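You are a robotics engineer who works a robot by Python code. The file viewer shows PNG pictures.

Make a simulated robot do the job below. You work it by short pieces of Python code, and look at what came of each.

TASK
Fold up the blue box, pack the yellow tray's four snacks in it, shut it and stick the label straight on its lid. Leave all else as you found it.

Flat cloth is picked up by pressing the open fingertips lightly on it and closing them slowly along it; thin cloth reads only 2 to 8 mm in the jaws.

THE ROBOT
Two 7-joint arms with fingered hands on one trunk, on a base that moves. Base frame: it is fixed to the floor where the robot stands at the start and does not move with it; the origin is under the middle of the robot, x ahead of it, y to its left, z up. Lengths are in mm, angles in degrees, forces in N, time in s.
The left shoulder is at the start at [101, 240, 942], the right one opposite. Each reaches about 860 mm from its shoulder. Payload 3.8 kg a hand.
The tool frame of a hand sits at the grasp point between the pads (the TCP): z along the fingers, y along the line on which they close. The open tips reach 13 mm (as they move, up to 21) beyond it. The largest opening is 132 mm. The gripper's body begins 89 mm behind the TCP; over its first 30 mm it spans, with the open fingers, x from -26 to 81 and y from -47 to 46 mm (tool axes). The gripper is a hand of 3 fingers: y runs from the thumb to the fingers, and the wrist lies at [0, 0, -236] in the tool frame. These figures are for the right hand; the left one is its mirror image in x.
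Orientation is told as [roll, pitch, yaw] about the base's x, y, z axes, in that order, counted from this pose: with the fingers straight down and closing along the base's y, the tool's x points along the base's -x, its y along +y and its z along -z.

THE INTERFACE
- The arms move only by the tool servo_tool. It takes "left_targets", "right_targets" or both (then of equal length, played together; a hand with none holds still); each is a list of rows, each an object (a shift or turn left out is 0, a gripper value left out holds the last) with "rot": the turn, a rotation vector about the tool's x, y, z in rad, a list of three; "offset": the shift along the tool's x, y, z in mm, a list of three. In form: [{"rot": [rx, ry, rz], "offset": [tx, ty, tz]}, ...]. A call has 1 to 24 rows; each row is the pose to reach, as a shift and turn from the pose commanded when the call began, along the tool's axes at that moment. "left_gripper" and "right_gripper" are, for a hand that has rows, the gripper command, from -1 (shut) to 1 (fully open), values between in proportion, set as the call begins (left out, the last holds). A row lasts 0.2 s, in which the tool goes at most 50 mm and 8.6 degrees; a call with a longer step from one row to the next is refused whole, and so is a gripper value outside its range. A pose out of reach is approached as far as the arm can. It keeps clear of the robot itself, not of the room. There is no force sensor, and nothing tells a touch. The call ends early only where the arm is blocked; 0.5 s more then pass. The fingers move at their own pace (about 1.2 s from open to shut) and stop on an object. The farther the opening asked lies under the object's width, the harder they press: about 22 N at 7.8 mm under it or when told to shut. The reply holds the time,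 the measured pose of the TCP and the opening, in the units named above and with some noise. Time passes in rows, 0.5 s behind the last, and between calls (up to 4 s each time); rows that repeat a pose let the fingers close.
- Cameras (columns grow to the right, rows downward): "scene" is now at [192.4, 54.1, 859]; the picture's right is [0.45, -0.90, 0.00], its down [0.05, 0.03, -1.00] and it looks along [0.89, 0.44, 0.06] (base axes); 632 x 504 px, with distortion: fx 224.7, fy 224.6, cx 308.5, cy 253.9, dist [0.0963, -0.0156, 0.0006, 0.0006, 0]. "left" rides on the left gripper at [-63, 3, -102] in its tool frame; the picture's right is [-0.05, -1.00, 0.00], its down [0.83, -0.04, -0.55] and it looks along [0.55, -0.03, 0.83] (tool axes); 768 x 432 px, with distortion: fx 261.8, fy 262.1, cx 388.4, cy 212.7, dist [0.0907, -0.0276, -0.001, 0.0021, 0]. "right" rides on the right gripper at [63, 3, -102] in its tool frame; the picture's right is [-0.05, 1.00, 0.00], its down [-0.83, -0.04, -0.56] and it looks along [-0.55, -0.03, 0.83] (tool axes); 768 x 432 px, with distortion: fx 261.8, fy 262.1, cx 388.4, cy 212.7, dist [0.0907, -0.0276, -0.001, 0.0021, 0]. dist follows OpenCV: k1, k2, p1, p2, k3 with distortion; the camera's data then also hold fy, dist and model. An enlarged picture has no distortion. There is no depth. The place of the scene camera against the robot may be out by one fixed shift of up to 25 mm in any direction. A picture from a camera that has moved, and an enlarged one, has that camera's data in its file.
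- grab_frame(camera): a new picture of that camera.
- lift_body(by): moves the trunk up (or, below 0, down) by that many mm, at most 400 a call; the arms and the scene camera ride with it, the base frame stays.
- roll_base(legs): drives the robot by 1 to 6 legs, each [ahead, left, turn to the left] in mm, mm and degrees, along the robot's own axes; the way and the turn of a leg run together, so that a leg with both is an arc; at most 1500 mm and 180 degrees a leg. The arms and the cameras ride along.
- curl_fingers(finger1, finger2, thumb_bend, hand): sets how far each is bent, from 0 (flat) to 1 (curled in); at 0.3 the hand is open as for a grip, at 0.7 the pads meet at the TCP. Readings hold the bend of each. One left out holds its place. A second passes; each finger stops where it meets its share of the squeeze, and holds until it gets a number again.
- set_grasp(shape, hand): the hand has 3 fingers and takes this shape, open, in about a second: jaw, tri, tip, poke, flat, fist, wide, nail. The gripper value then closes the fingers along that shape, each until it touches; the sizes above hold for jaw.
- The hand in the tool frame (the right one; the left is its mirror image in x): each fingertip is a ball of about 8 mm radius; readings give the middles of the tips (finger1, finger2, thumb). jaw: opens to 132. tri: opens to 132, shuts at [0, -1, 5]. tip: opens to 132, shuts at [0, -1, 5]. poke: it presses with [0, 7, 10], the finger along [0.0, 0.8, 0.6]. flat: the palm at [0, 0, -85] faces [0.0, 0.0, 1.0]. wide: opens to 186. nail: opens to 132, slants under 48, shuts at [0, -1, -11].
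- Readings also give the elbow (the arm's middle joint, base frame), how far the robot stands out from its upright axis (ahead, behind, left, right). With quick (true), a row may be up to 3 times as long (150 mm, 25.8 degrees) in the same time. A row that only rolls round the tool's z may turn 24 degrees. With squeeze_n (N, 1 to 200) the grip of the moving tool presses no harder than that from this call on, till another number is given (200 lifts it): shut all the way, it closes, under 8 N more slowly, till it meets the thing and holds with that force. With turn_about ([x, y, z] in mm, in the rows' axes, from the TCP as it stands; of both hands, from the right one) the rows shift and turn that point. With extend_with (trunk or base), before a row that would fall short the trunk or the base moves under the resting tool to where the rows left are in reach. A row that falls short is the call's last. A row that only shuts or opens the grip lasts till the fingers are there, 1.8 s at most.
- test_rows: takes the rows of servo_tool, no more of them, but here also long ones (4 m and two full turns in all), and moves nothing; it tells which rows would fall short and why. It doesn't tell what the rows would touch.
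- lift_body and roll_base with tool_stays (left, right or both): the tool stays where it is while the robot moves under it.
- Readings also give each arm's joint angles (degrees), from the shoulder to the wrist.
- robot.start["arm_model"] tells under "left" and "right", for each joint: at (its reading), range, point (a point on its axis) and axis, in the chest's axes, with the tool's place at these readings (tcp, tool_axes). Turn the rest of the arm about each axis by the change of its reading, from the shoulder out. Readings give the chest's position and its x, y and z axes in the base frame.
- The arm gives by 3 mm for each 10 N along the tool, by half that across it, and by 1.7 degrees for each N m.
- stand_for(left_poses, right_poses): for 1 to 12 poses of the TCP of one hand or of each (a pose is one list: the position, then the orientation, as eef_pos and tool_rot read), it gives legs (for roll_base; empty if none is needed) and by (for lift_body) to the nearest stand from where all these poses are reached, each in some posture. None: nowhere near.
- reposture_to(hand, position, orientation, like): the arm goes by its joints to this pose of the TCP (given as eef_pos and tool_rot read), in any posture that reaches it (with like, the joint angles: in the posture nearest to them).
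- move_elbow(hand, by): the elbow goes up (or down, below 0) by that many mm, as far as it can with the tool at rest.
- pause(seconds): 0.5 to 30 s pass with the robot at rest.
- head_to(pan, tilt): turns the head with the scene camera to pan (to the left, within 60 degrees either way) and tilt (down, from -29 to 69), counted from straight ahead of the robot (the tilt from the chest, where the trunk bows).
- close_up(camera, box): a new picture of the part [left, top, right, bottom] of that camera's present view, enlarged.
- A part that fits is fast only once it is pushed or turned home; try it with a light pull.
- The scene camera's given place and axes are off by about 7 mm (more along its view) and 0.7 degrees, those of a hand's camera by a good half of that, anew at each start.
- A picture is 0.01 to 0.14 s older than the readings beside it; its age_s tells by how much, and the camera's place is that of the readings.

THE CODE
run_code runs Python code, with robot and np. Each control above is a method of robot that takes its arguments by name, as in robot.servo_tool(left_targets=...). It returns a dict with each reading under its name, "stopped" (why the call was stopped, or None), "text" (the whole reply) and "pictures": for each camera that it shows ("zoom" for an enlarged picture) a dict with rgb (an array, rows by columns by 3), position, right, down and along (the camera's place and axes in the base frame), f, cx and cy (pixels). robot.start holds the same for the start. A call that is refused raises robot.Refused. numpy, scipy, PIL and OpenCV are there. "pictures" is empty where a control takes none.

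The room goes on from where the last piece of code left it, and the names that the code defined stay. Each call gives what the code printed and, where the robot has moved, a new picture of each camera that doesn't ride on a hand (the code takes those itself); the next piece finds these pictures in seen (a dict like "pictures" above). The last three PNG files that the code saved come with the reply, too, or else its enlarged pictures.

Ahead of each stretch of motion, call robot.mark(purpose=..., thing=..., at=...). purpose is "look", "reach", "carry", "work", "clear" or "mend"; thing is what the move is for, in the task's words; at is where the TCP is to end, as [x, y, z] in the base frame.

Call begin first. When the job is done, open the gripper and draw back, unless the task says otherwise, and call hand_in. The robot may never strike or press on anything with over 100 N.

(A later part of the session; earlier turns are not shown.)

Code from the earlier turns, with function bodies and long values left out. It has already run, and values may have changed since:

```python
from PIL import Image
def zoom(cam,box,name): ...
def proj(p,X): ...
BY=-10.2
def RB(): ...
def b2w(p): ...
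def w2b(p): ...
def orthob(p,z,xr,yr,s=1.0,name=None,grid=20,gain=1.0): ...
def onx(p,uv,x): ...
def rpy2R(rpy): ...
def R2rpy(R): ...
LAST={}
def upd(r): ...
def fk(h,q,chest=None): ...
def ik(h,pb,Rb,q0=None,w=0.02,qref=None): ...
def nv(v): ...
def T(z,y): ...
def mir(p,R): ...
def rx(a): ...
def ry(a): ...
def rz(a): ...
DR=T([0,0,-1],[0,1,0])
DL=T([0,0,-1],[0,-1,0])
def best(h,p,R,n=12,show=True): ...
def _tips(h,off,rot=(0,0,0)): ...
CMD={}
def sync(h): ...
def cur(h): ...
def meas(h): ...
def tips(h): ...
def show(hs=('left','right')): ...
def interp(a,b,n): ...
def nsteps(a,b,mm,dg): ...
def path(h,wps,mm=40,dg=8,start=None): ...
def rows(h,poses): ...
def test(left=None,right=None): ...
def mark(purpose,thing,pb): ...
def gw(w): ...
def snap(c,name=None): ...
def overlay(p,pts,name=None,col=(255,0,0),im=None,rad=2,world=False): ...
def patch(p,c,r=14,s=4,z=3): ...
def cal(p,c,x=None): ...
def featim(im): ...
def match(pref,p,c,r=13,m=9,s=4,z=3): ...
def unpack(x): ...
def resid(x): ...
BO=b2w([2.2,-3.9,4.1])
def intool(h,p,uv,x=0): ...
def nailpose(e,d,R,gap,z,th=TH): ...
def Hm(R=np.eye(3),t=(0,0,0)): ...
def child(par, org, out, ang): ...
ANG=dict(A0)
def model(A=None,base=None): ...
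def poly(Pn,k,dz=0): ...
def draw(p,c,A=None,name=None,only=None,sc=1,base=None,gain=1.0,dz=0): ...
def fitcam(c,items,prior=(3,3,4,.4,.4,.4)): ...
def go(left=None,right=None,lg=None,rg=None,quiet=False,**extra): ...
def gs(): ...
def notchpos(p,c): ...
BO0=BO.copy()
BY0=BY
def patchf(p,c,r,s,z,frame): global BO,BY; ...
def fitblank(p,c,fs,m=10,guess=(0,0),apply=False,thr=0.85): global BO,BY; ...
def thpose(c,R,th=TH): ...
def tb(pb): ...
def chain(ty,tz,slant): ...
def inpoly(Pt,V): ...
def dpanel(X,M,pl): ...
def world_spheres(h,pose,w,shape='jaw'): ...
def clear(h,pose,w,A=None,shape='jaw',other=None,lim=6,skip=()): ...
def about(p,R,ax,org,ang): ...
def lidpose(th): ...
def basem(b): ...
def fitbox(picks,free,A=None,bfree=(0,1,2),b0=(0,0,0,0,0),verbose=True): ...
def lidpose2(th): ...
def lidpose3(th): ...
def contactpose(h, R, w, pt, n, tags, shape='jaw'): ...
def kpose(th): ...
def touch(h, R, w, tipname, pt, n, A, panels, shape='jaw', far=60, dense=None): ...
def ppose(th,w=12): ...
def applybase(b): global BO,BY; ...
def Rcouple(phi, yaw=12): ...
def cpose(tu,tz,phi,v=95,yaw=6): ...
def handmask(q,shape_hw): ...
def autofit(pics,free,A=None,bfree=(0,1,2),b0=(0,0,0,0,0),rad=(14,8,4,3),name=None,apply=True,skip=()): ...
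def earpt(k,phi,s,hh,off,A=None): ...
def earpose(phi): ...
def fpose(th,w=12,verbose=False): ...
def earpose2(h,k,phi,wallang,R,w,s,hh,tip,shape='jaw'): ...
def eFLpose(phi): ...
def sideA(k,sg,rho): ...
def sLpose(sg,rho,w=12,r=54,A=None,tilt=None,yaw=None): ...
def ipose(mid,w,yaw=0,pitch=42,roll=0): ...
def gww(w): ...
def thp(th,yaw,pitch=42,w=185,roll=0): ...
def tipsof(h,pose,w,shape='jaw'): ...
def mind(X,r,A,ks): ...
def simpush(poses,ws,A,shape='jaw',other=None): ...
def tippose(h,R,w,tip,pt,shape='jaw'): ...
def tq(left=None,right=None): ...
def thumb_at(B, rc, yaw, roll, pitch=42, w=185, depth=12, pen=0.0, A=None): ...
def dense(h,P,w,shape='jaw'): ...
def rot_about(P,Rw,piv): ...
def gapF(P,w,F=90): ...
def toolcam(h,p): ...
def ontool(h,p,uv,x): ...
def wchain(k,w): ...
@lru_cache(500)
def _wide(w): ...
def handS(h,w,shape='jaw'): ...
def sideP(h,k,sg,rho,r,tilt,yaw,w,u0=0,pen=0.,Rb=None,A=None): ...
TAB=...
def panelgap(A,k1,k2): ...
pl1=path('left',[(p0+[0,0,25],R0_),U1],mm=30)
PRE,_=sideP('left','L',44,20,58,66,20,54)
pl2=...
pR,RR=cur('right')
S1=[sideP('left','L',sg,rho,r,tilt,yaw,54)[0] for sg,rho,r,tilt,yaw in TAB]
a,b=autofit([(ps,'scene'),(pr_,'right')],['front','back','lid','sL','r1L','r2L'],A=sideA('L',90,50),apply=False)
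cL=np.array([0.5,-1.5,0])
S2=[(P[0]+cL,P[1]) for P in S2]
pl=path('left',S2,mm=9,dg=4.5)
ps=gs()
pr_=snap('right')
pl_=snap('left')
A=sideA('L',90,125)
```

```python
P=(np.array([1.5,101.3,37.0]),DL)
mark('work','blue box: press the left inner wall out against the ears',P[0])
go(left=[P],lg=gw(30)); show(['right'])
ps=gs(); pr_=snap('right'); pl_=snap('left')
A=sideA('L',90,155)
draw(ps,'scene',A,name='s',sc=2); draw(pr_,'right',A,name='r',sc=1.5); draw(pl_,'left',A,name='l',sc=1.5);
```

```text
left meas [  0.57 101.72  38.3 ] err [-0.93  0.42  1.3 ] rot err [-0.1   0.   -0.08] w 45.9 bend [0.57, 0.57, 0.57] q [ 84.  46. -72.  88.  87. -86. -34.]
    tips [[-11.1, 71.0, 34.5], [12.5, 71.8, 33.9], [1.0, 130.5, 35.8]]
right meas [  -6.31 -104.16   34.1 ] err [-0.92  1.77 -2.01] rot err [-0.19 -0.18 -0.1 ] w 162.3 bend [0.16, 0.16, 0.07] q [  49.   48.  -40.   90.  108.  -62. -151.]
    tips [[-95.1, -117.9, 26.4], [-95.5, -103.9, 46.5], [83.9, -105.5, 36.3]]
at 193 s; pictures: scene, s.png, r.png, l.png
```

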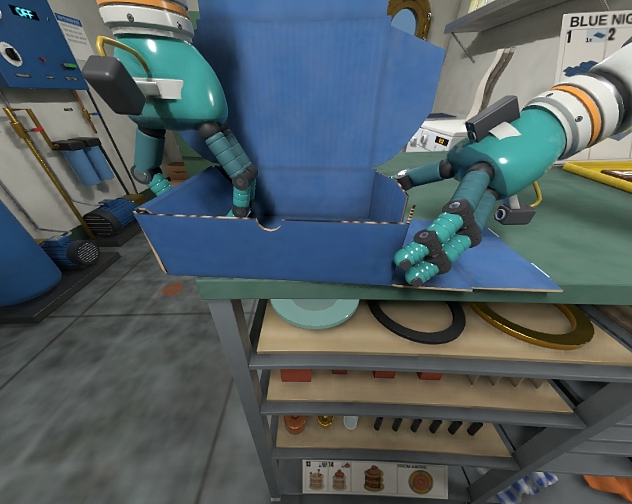

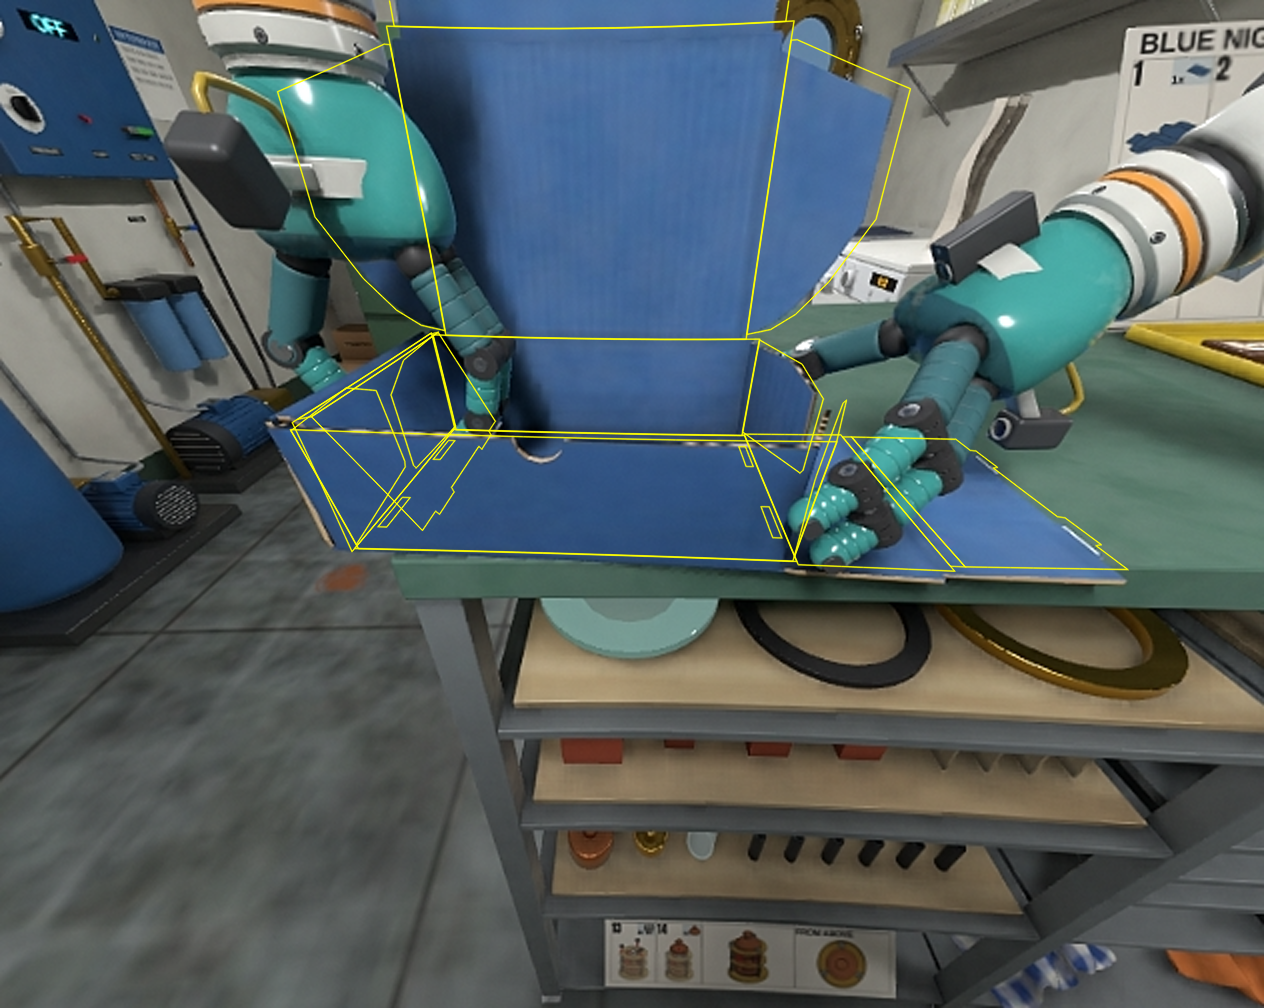

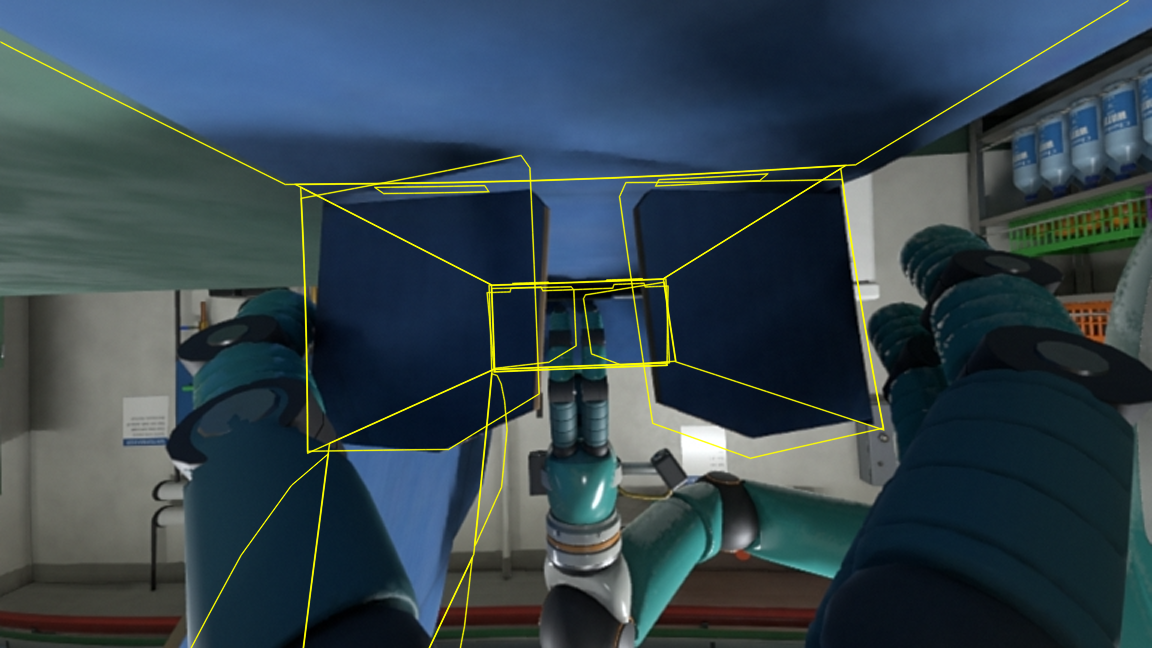

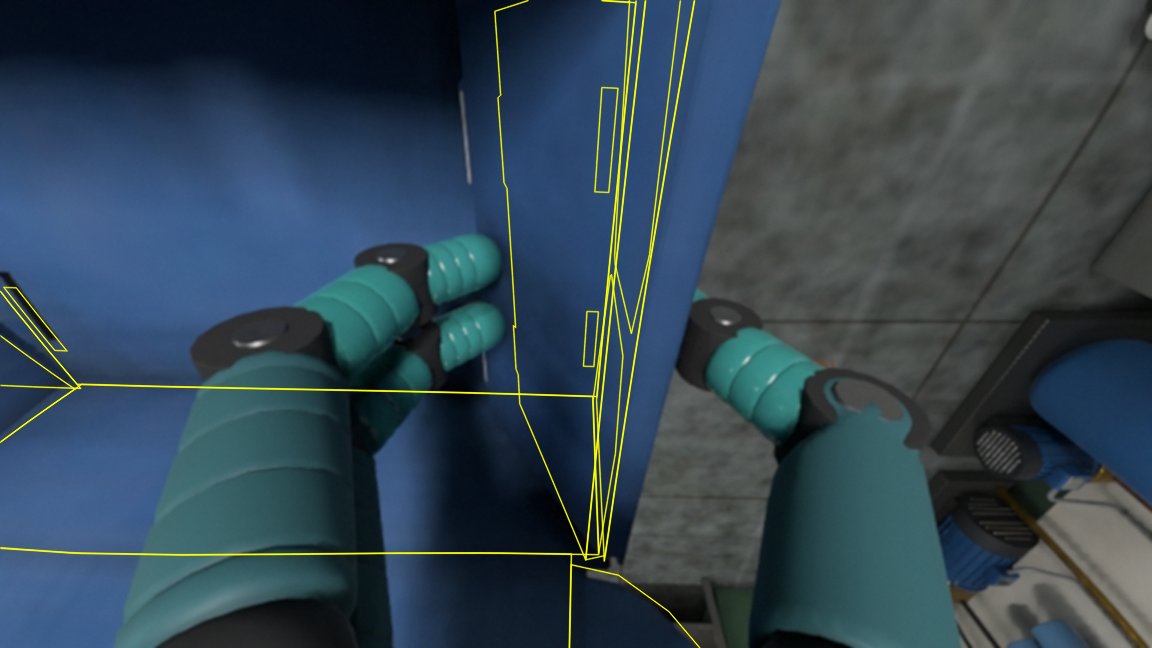

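```python
pR,RR=cur('right')
RB1=(pR+[-10,-75,45],rz(10)@RR@rz(30))
print(RB1[1].round(2))
pr=path('right',[(pR+[0,-22,12],RR),RB1],mm=14,dg=6); print(len(pr),tq(right=pr))
for P in pr: 
    c=clear('right',P,162,lim=3)
    if c: print(P[0].round(),c)
mark('work','blue box: press the left inner wall out against the ears',cur('left')[0])
go(left=[cur('left')],right=pr,lg=-1)
ps=gs(); pr_=snap('right'); pl_=snap('left')
```

```text
[[-0.39 -0.91 -0.17]
 [-0.59  0.1   0.8 ]
 [-0.71  0.41 -0.57]]
7 every row is in reach
[  -5. -117.   42.] {'back:th_tip': 2, 'eBR:th_tip': 3}
left meas [  0.73 101.45  37.9 ] err [-0.77  0.15  0.9 ] rot err [-0.1   0.   -0.08] w 19.7 bend [0.66, 0.66, 0.65] q [ 84.  46. -72.  88.  87. -86. -34.]
    tips [[-11.6, 85.9, 33.0], [12.9, 85.7, 33.4], [0.7, 116.1, 35.5]]
right meas [ -14.02 -180.49   80.9 ] err [ 1.37  0.45 -0.21] rot err [ 0.08  0.09 -0.04] w 162.4 bend [0.16, 0.16, 0.07] q [  52.   56.  -38.   84.  122.  -77. -134.]
    tips [[-98.8, -182.3, 111.4], [-89.2, -168.1, 128.9], [68.1, -193.9, 45.9]]
at 196 s; pictures: scene, right.png, left.png
```

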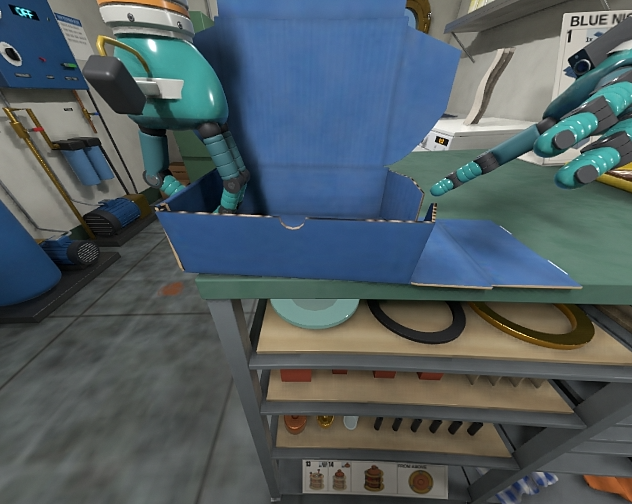

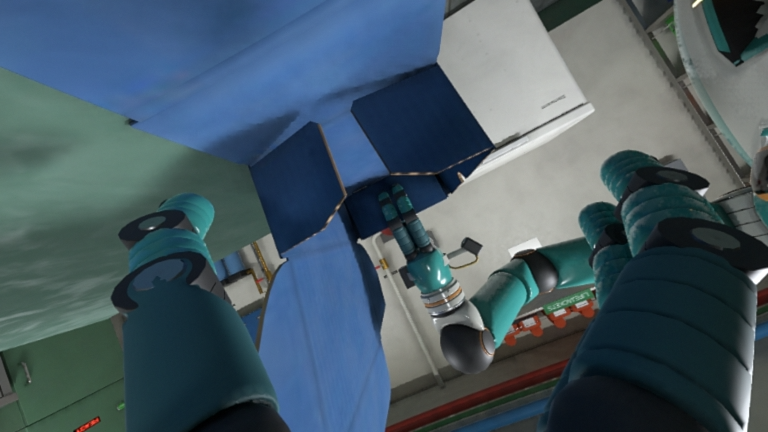

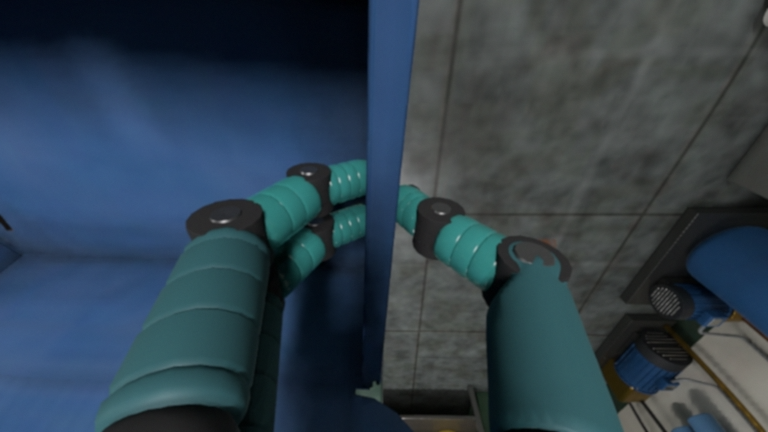

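```python
z1=zoom('scene',[130,160,270,290],'z1'); z2=zoom('right',[320,150,480,260],'z2'); z3=zoom('left',[200,0,560,260],'z3')
a,b=autofit([(ps,'scene'),(pr_,'right')],['front','back','lid','sL','eFR','eBR','sR'],A=sideA('L',90,175),bfree=(0,1,2,3,4),b0=(0,-12,0,0,0),apply=False)
```

```text
{'front': 83.2, 'back': 81.9, 'lid': -3.0, 'sL': 87.5, 'eFR': 67.5, 'eBR': 65.9, 'sR': 1.3} base [-0.12 -6.   -1.05  0.2   0.67] n 417 median res 0.63
at 196 s; pictures: z1.png, z2.png, z3.png
```

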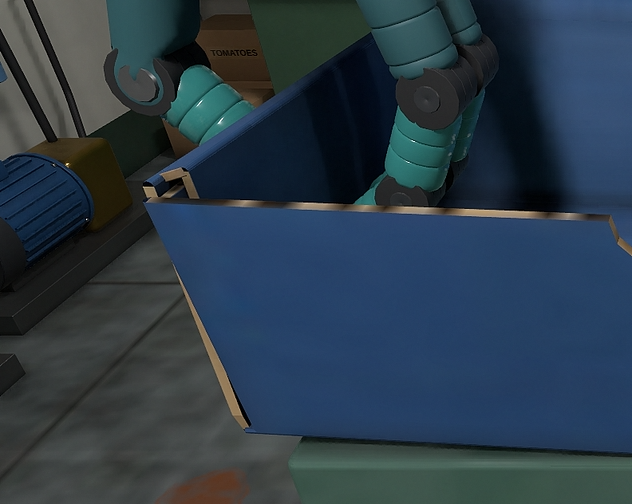

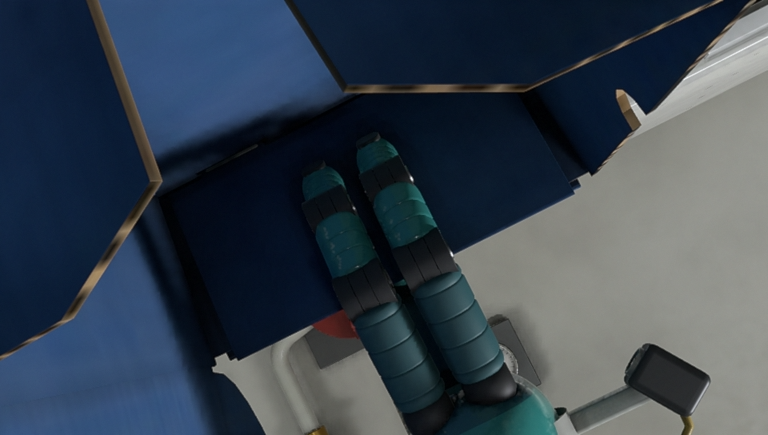

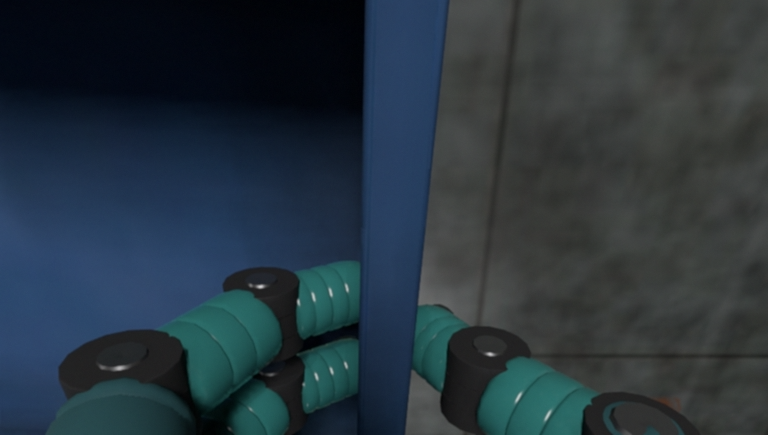

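```python
r=go(left=[cur('left')],lg=-1); print(r['text'][:300])
z1=zoom('scene',[130,160,270,290],'z1'); z2=zoom('right',[320,150,480,260],'z2'); z3=zoom('left',[200,0,560,260],'z3')
```

```text
left meas [  0.76 101.35  37.9 ] err [-0.74  0.05  0.9 ] rot err [-0.1   0.   -0.08] w 12.8 bend [0.69, 0.69, 0.67] q [ 84.  46. -72.  88.  87. -86. -34.]
    tips [[-12.1, 90.5, 33.9], [12.8, 89.4, 33.7], [0.5, 111.1, 35.9]]
t: 196.0
left_eef_pos: [663.8, 693.8, 917.0]
left_tool_rot: [0.1, 0.0, 167.3]
left_grip_width: 12.8
left_shape: jaw
left_bend: [0.69, 0.69, 0.67]
left_fingertips: [[-12.8, 10.9, 4.0], [12.1, 11.9, 4.2], [-0.3, -9.8, 2.0]]
left_joint angles: [83.6, 45.8, -71.6, 88.0, 86.6, -86.5, -33.8]
left_elbow: [
at 196 s; pictures: scene, z1.png, z2.png, z3.png
```

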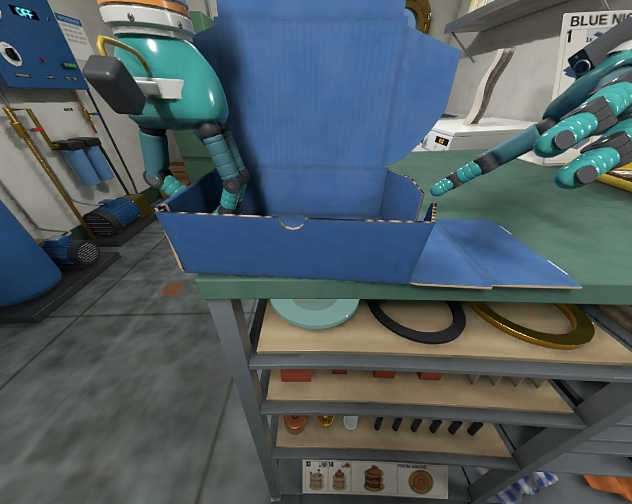

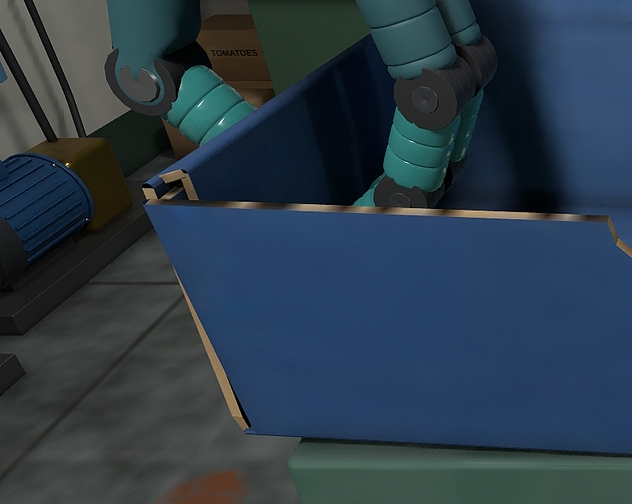

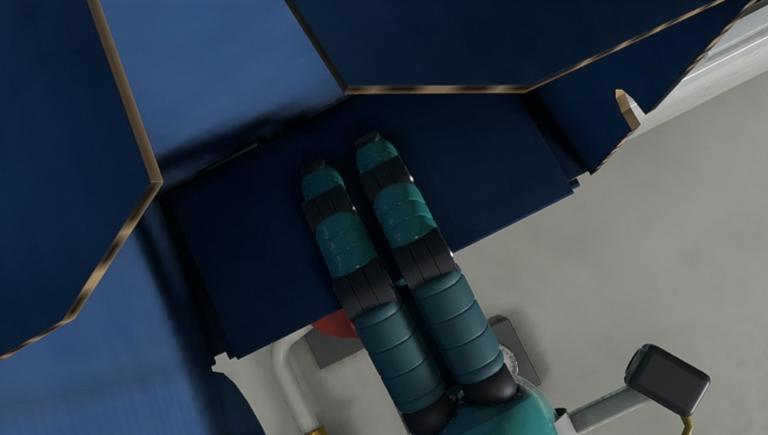

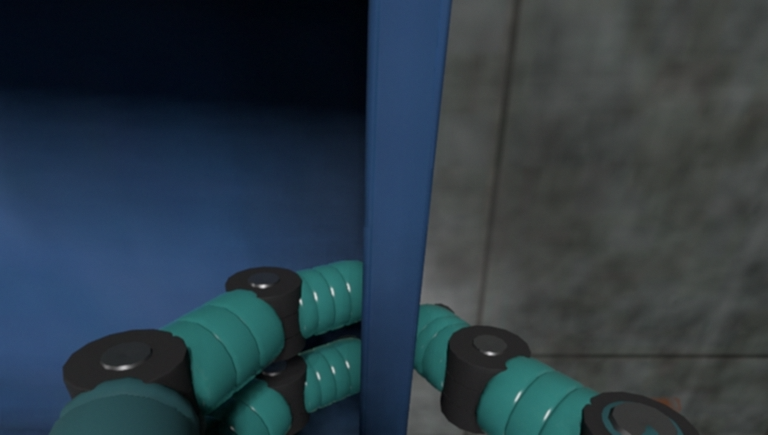

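```python
ps=gs(); pr_=snap('right'); pl_=snap('left')
a,b=autofit([(ps,'scene'),(pr_,'right')],['front','back','lid','sL','eFR','eBR','sR'],A={**a,'r1L':65,'r2L':112},bfree=(0,1,2,3,4),b0=b,apply=False)
z2=zoom('right',[335,165,425,245],'z2'); z1=zoom('scene',[140,185,215,285],'z1')
on=['base','slot0','slot2','sL','r1L','r2L','front','back']
draw(z2,'right',a,name='z2o',only=on,base=basem(b),gain=3.5); draw(z1,'scene',a,name='z1o',only=on,base=basem(b),gain=1.5)
Image.fromarray(np.clip(z2['rgb']*4.,0,255).astype(np.uint8)).save('z2g.png')
```

```text
{'front': 80.9, 'back': 82.0, 'lid': -3.8, 'sL': 87.4, 'eFR': 67.5, 'eBR': 65.5, 'sR': 1.7} base [ 0.68 -9.21 -1.15  0.23  0.8 ] n 406 median res 0.66
at 196 s; pictures: z2o.png, z1o.png, z2g.png
```

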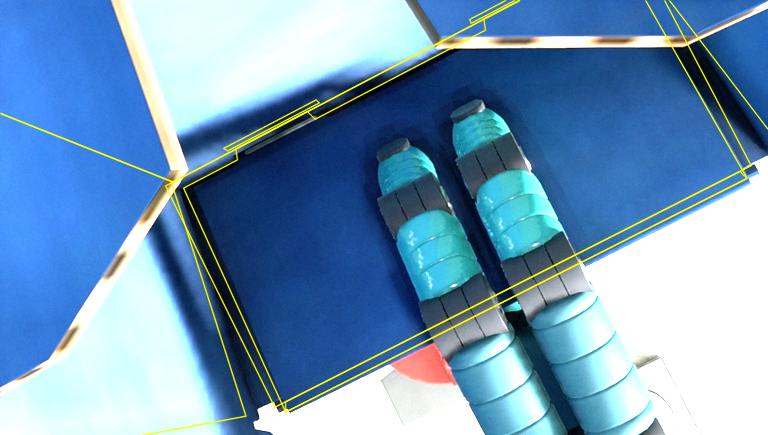

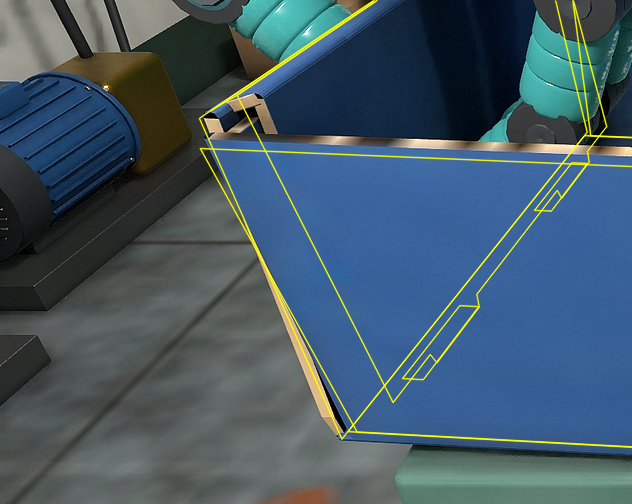

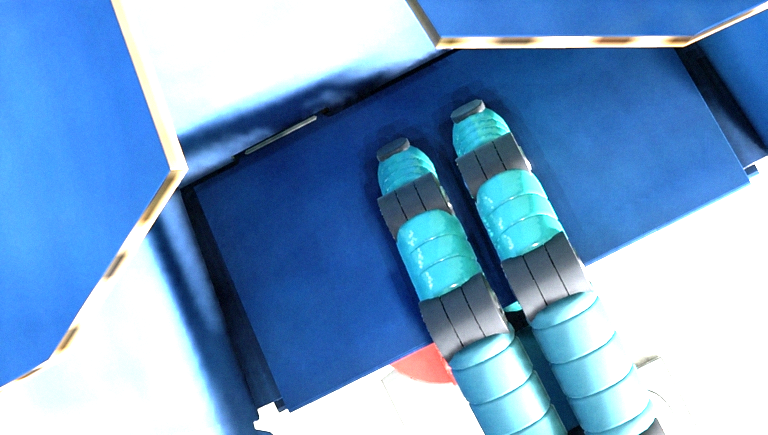

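```python
applybase(b); ANG.update(a); ANG.update(sR=0,front=83,back=82.5,eFL=90,eBL=90)
BOc,BYc=BO.copy(),BY; PL=cur('left'); PLw=(CMD['left'][0].copy(),CMD['left'][1].copy())
def setframe(ut,vt,yaw):
    global BO,BY
    BO=np.array(BO0,float)+rz(BY0)@np.array([ut,vt,0.]); BO[2]=BOc[2]; BY=BY0+yaw
print(tb(np.zeros(3)),BY-BY0,PL[0],BO0)
setframe(-114,190,-7); print(tb(np.zeros(3)),tb(np.array([[-69.5,-263.5,0],[-73.5,-115,0],[-73.5,116,0],[73.5,116,0]])))
def Rside(h,tilt,yaw):
    s=1 if h=='left' else -1
    return rz(s*yaw)@rx(-s*tilt)@(DL if h=='left' else DR)
RS=Rside('right',66,22)
SC0=tippose('right',RS,80,'th_tip',(-52,-242,-14)); HOV=tippose('right',RS,80,'th_tip',(-66,-292,-2))
print(SC0[0].round(),clear('right',SC0,80,lim=15),clear('right',HOV,80,lim=15))
pr=path('right',[((-40,-270,110),Rside('right',62,8)@rz(-25)),((-62,-305,75),RS),HOV],mm=35,dg=8)
for P,w in zip(pr,np.interp(range(len(pr)),[0,8],[162,80])):
    c=clear('right',P,w,lim=12)
    if c: print(P[0].round(),c)
print(len(pr),tq(right=pr+path('right',[SC0,tippose('right',RS,80,'th_tip',(-52,-215,85)),tippose('right',RS,80,'th_tip',(-45,-125,115))],start=HOV)))
```

```text
box in table frame [-98.32 222.26   0.  ] -3.6
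[-98.32 222.26   0.  ] -3.567982243523499 [ -1.4 110.5  37. ] [696.97 349.77 879.1 ]
[-114.  190.    0.] [[-215.09  -63.07    0.  ]
 [-200.97   84.81    0.  ]
 [-172.82  314.09    0.  ]
 [ -26.91  296.18    0.  ]]
[ -46. -228.   33.] {'r2R:th': 2, 'r2R:th_tip': 3, 'table:th_tip': 11} {}
14 every row is in reach
at 196 s; pictures: scene
```

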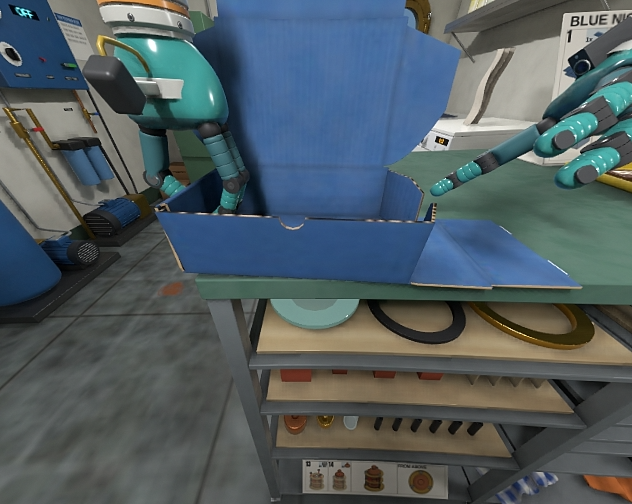

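```python
T1=(PL[0]+[0,0,-1.5],PL[1]); T2=(PL[0]+[0,0,-9.5],PL[1])
pl=[cur('left')]+path('left',[(T1[0],T1[1],7),(T2[0],T2[1],2.2)]); print(len(pl),tq(left=pl,right=pr))
mark('work','blue box: press the left inner wall down into its slots',T2[0])
r=go(left=pl,right=pr,rg=gww(80))
ps=gs(); pr_=snap('right'); pl_=snap('left')
a,b=autofit([(ps,'scene'),(pr_,'right')],['front','back','lid','sL','eFR','eBR','sR'],A={'r1L':80,'r2L':100},bfree=(0,1,2,3,4),apply=False)
draw(ps,'scene',a,name='s',sc=2,base=basem(b)); draw(pr_,'right',a,name='r',sc=1.5,base=basem(b)); z1=zoom('scene',[160,175,270,290],'z1')
```

```text
10 every row is in reach
left meas [ -1.49 110.23  33.6 ] err [-0.09 -0.27  6.1 ] rot err [-0.09 -0.3  -0.15] w 12.9 bend [0.69, 0.69, 0.67] q [ 86.  42. -73.  88.  86. -86. -33.]
    tips [[-13.9, 98.8, 30.3], [10.6, 99.2, 31.1], [-1.9, 120.0, 31.6]]
right meas [ -59.69 -275.95   43.5 ] err [ 0.45  1.55 -1.18] rot err [-0.19  0.07 -0.  ] w 79.4 bend [0.46, 0.46, 0.46] q [ -6.  75.  -5. 114. 134. -38. -78.]
    tips [[-61.1, -249.7, 84.8], [-39.2, -258.2, 85.0], [-65.7, -291.6, -3.6]]
{'front': 85.2, 'back': 81.6, 'lid': -2.6, 'sL': 89.5, 'eFR': 66.0, 'eBR': 64.9, 'sR': 1.1} base [-0.08 -0.92  1.25 -0.13  0.23] n 391 median res 0.67
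at 200 s; pictures: scene, s.png, r.png, z1.png
```

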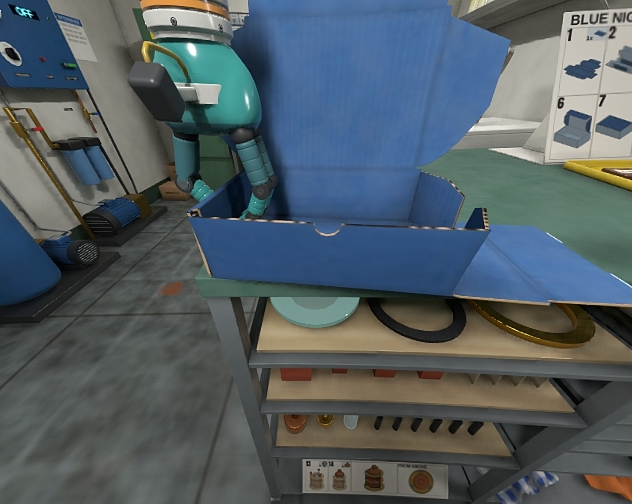

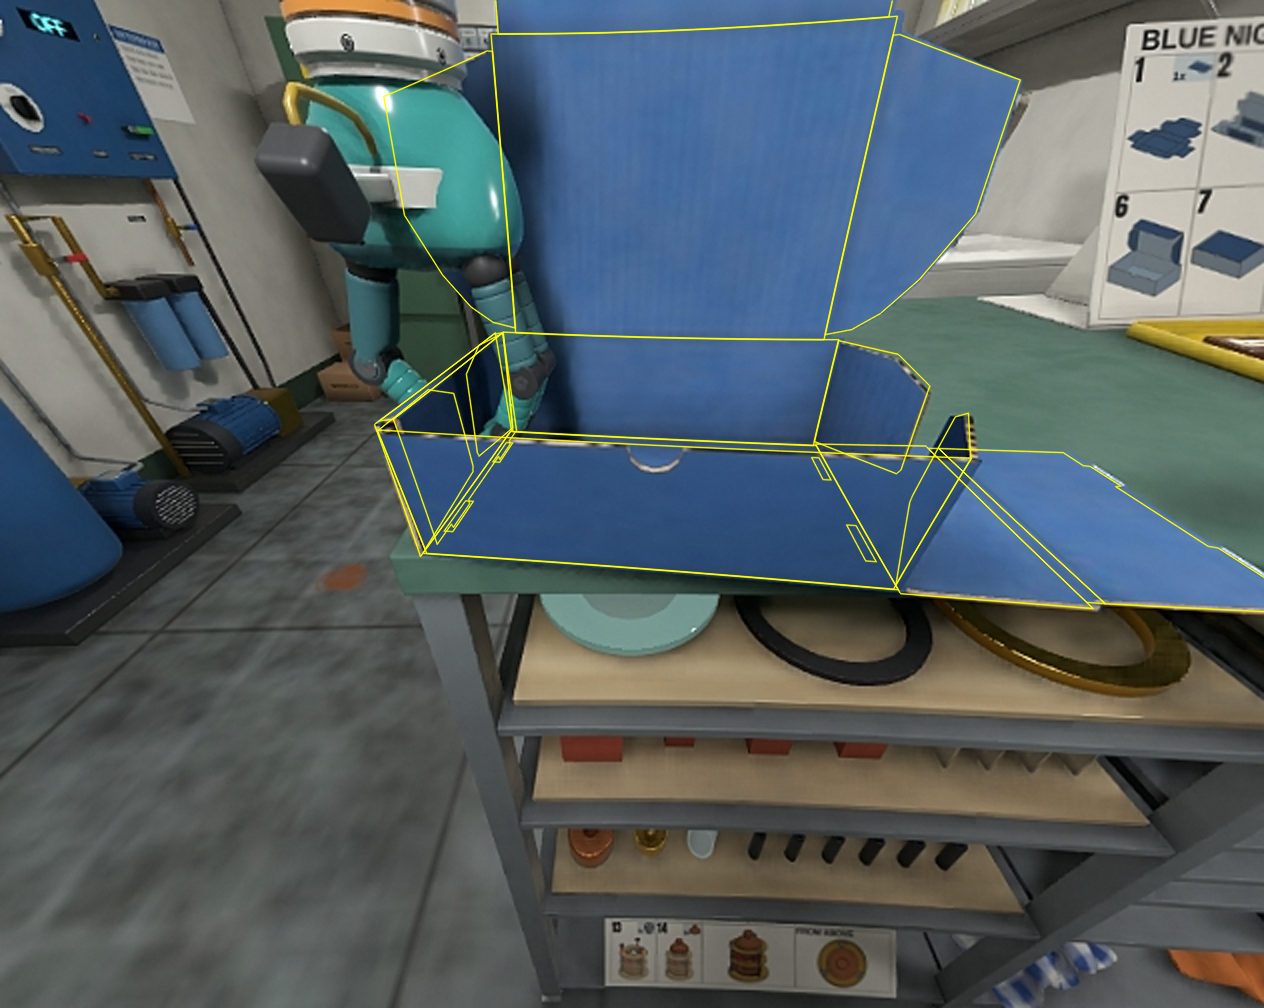

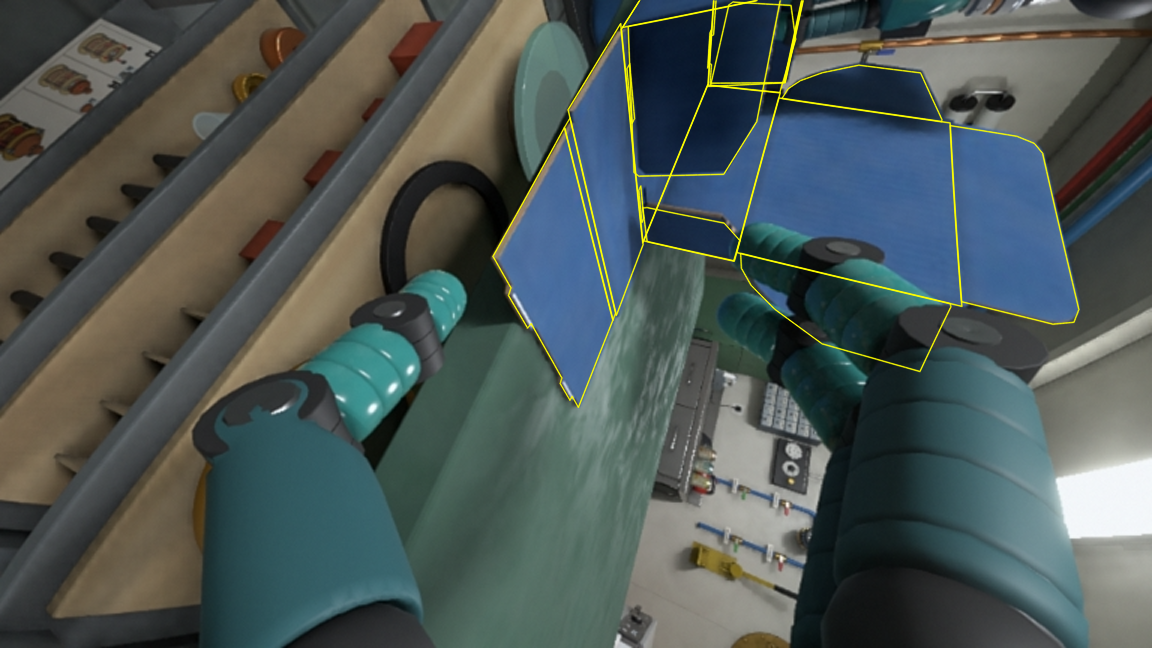

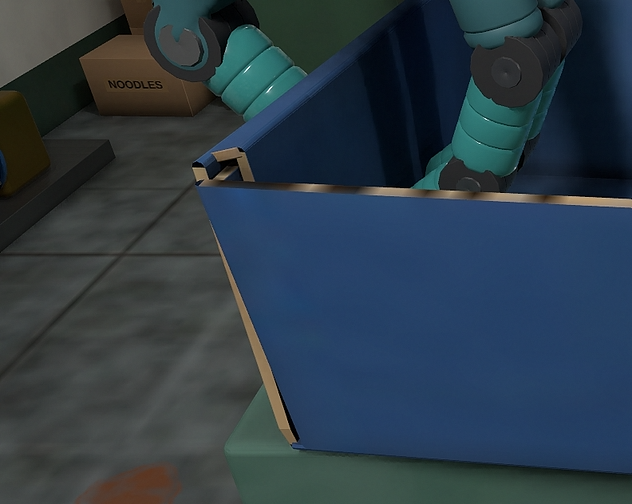

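```python
applybase(b); ANG.update(a); ANG.update(sR=0)
P=cur('left'); piv=P[0]+[0,1,-3]
pl=[rot_about(P,rx(t),piv) for t in (4,8,12,16)]; print(tq(left=pl))
r=go(left=pl); print(r['text'][-200:])
z1=zoom('scene',[160,175,270,290],'z1'); pl_=snap('left'); z3=zoom('left',[250,0,480,260],'z3')
Image.fromarray(np.clip(z3['rgb']*2.5,0,255).astype(np.uint8)).save('z3.png')
```

```text
box in table frame [-114.19  189.1     0.  ] -5.8
every row is in reach
left meas [  1.51 108.7   33.6 ] err [ 0.4  -1.93  6.49] rot err [-0.6  -0.23 -0.05] w 12.5 bend [0.7, 0.7, 0.67] q [ 91.  34. -80.  84.  82. -96. -28.]
    tips [[-9.8, 99.1, 27.9], [13.1, 99.6, 28.0], [0.5, 119.9, 34.0]]
stands out: [532.0, 280.0, 361.0, 626.0]
chest position: [135.5, 655.4, 1181.1]
chest axes: [[0.9758, -0.1707, -0.1365], [0.1723, 0.985, 0.0002], [0.1345, -0.0237, 0.9906]]
head pan, tilt: [0.0, 34.9]
at 201 s; pictures: scene, z1.png, left.png, z3.png
```

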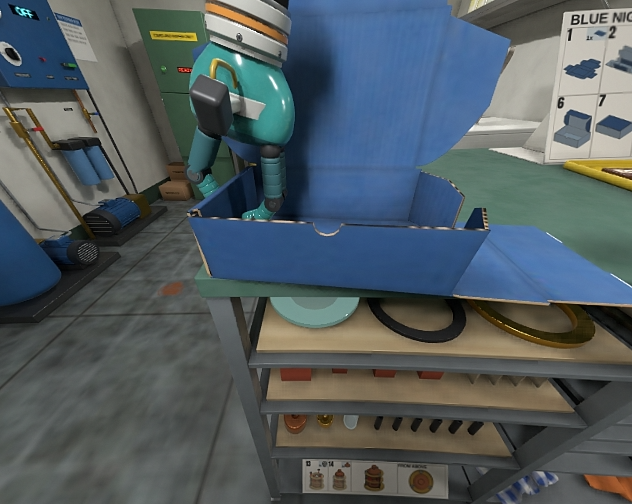

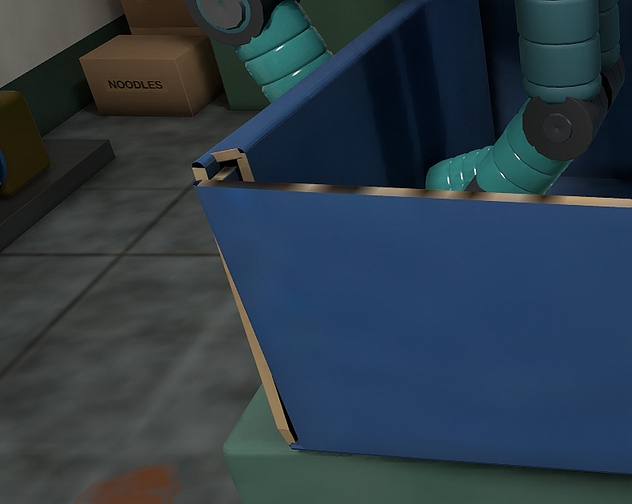

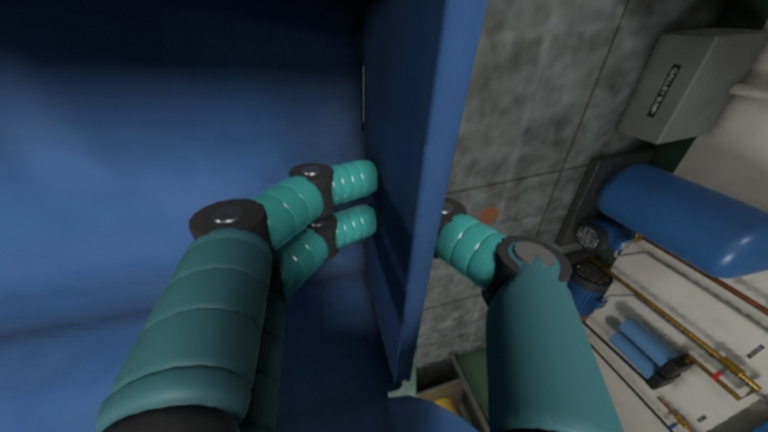

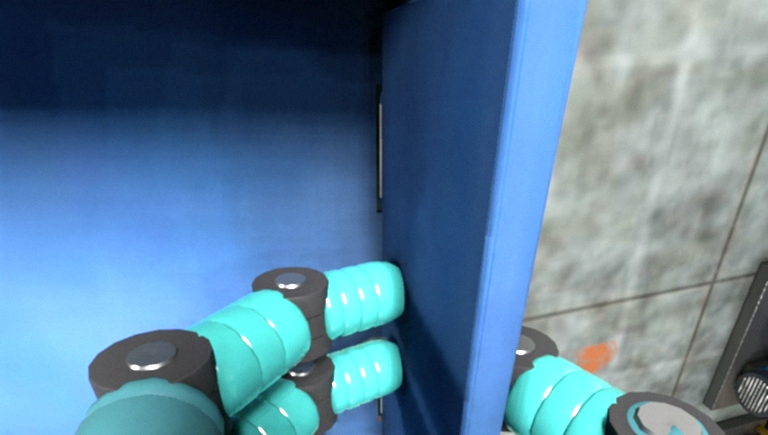

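```python
z3=zoom('left',[300,0,428,140],'z3'); Image.fromarray(np.clip(z3['rgb']*4.,0,255).astype(np.uint8)).save('z3.png')
z1=zoom('scene',[178,190,228,232],'z1')
z2=zoom('left',[320,180,450,420],'z2'); Image.fromarray(np.clip(z2['rgb']*3.,0,255).astype(np.uint8)).save('z2.png')
q=cal(z3,'left')
for nm,X in dict(slot_in=[[-54.5,107.5,3],[-24.5,107.5,3]],wall3=[[-51,108.5,3],[-28,108.5,3]],wall6=[[-51,108.5,6],[-28,108.5,6]],wall0=[[-51,108.5,0],[-28,108.5,0]]).items(): print(nm,proj(q,b2w(np.array(X,float))).round())
print(w2b(q['position']))
```

```text
slot_in [[381. 164.]
 [382. 397.]]
wall3 [[389. 195.]
 [389. 373.]]
wall6 [[394. 198.]
 [393. 379.]]
wall0 [[384. 192.]
 [385. 367.]]
[-64.08  81.66 129.89]
at 201 s; pictures: z3.png, z1.png, z2.png
```

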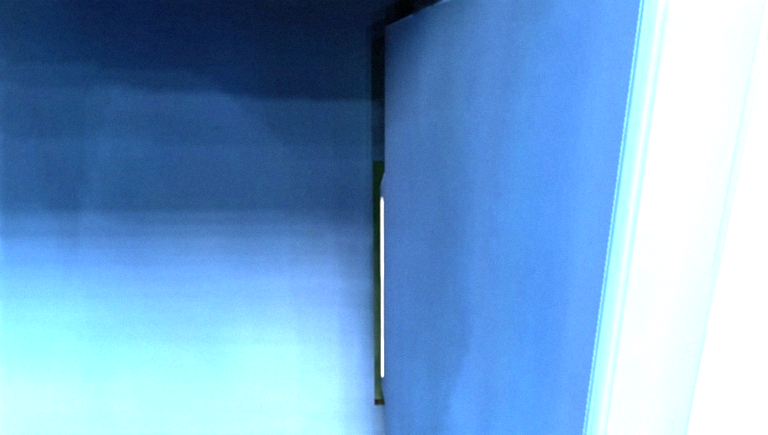

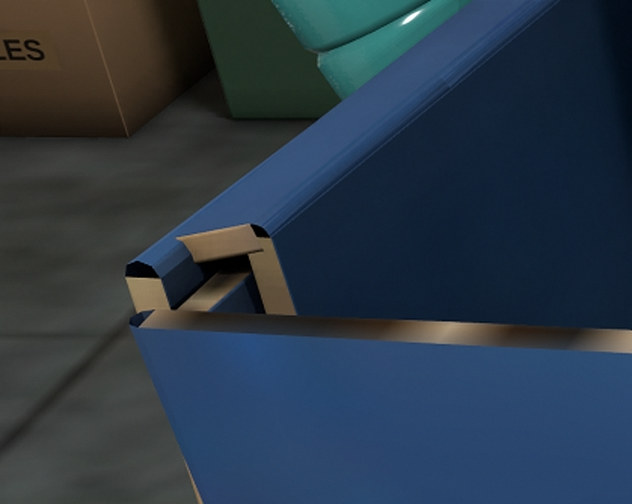

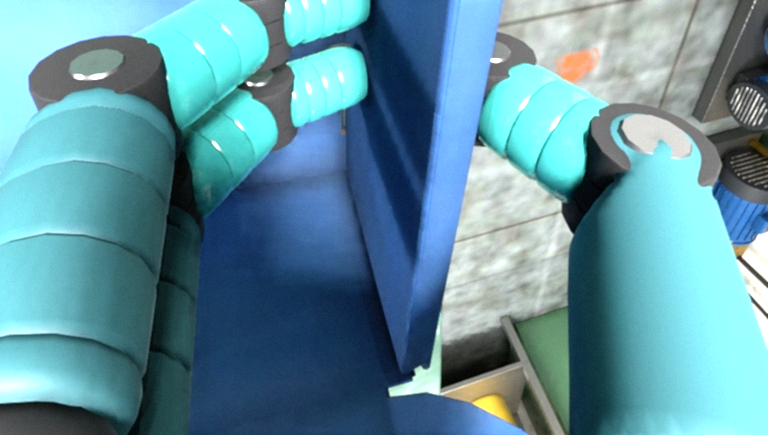

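```python
P=cur('left'); P1=(P[0]+[0,-2,7],P[1])
mark('clear','blue box: left side wall',P1[0])
go(left=[P1,P1],lg=gw(40))
z3=zoom('left',[300,0,428,140],'z3'); Image.fromarray(np.clip(z3['rgb']*4.,0,255).astype(np.uint8)).save('z3.png')
z1=zoom('scene',[178,190,228,232],'z1'); pl_=snap('left')
```

```text
left meas [  1.88 109.95  35.  ] err [0.77 1.32 0.89] rot err [-0.1  -0.13 -0.05] w 40.5 bend [0.58, 0.59, 0.58] q [ 92.  34. -80.  84.  82. -96. -28.]
    tips [[-10.5, 85.3, 23.6], [14.2, 85.4, 22.6], [1.4, 139.1, 40.0]]
at 203 s; pictures: scene, z3.png, z1.png, left.png
```

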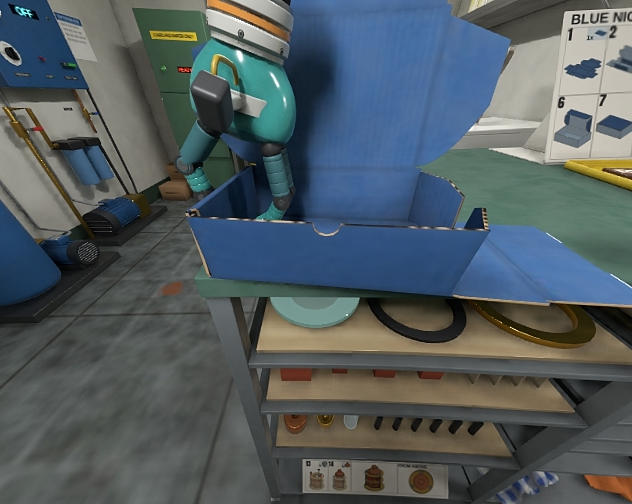

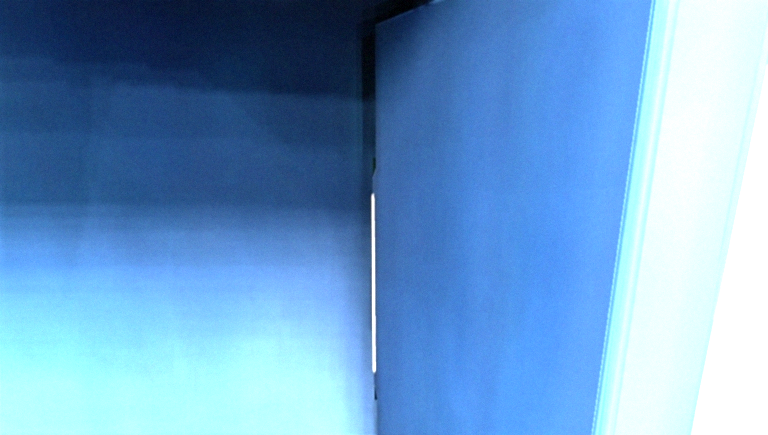

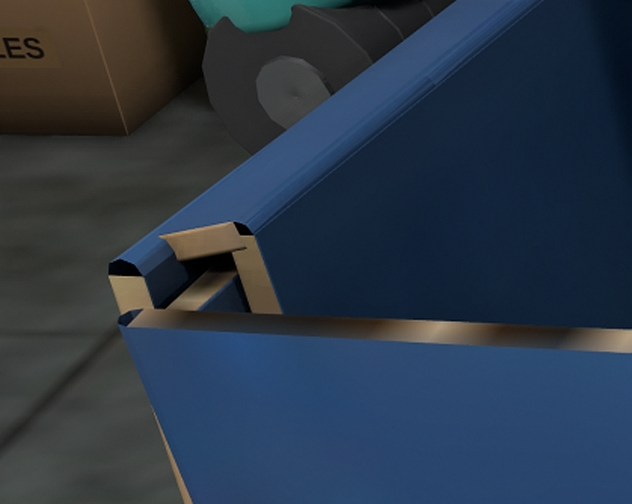

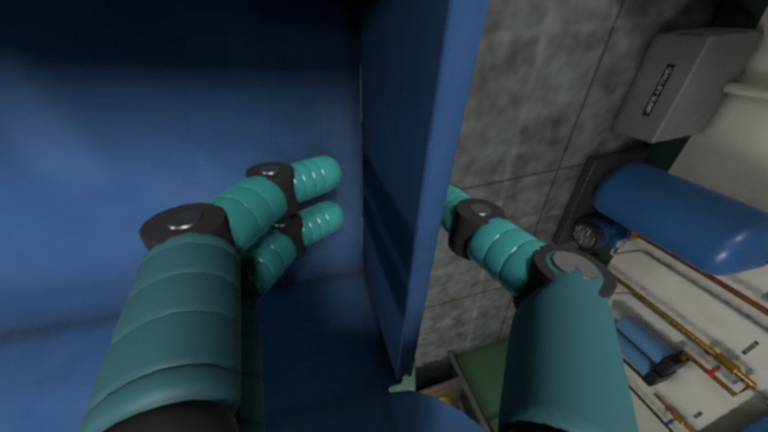

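```python
ANG.update({'sL':88.5,'r1L':80,'r2L':100})
H1=tippose('left',DL,100,'th_tip',(0,107.5,93))
P=cur('left')
pl=path('left',[(P[0]+[0,-8,58],rx(8)@DL),((0,72,100),DL),H1],mm=28)
for Q,w in zip(pl,np.interp(range(len(pl)),[0,4],[40,100])):
    c=clear('left',Q,w,lim=6)
    if c: print(Q[0].round(),c)
print(len(pl),tq(left=pl))
mark('reach','blue box: top of the left side wall',H1[0])
go(left=pl,lg=gw(100))
pl_=snap('left'); ps=gs()
draw(pl_,'left',name='l',sc=1.5); z1=zoom('scene',[170,150,270,235],'z1'); draw(z1,'scene',name='z1o',only=['r1L','sL','r2L','front'])
```

```text
6 every row is in reach
left meas [ 0.43 48.06 98.7 ] err [ 0.43 -0.44  1.  ] rot err [ 0.2   0.2  -0.25] w 97.6 bend [0.4, 0.4, 0.41] q [ 93.  35. -70.  84.  90. -92. -29.]
    tips [[-12.1, -8.6, 93.9], [12.2, -10.4, 93.2], [0.6, 106.9, 95.2]]
at 204 s; pictures: scene, l.png, z1.png, z1o.png
```

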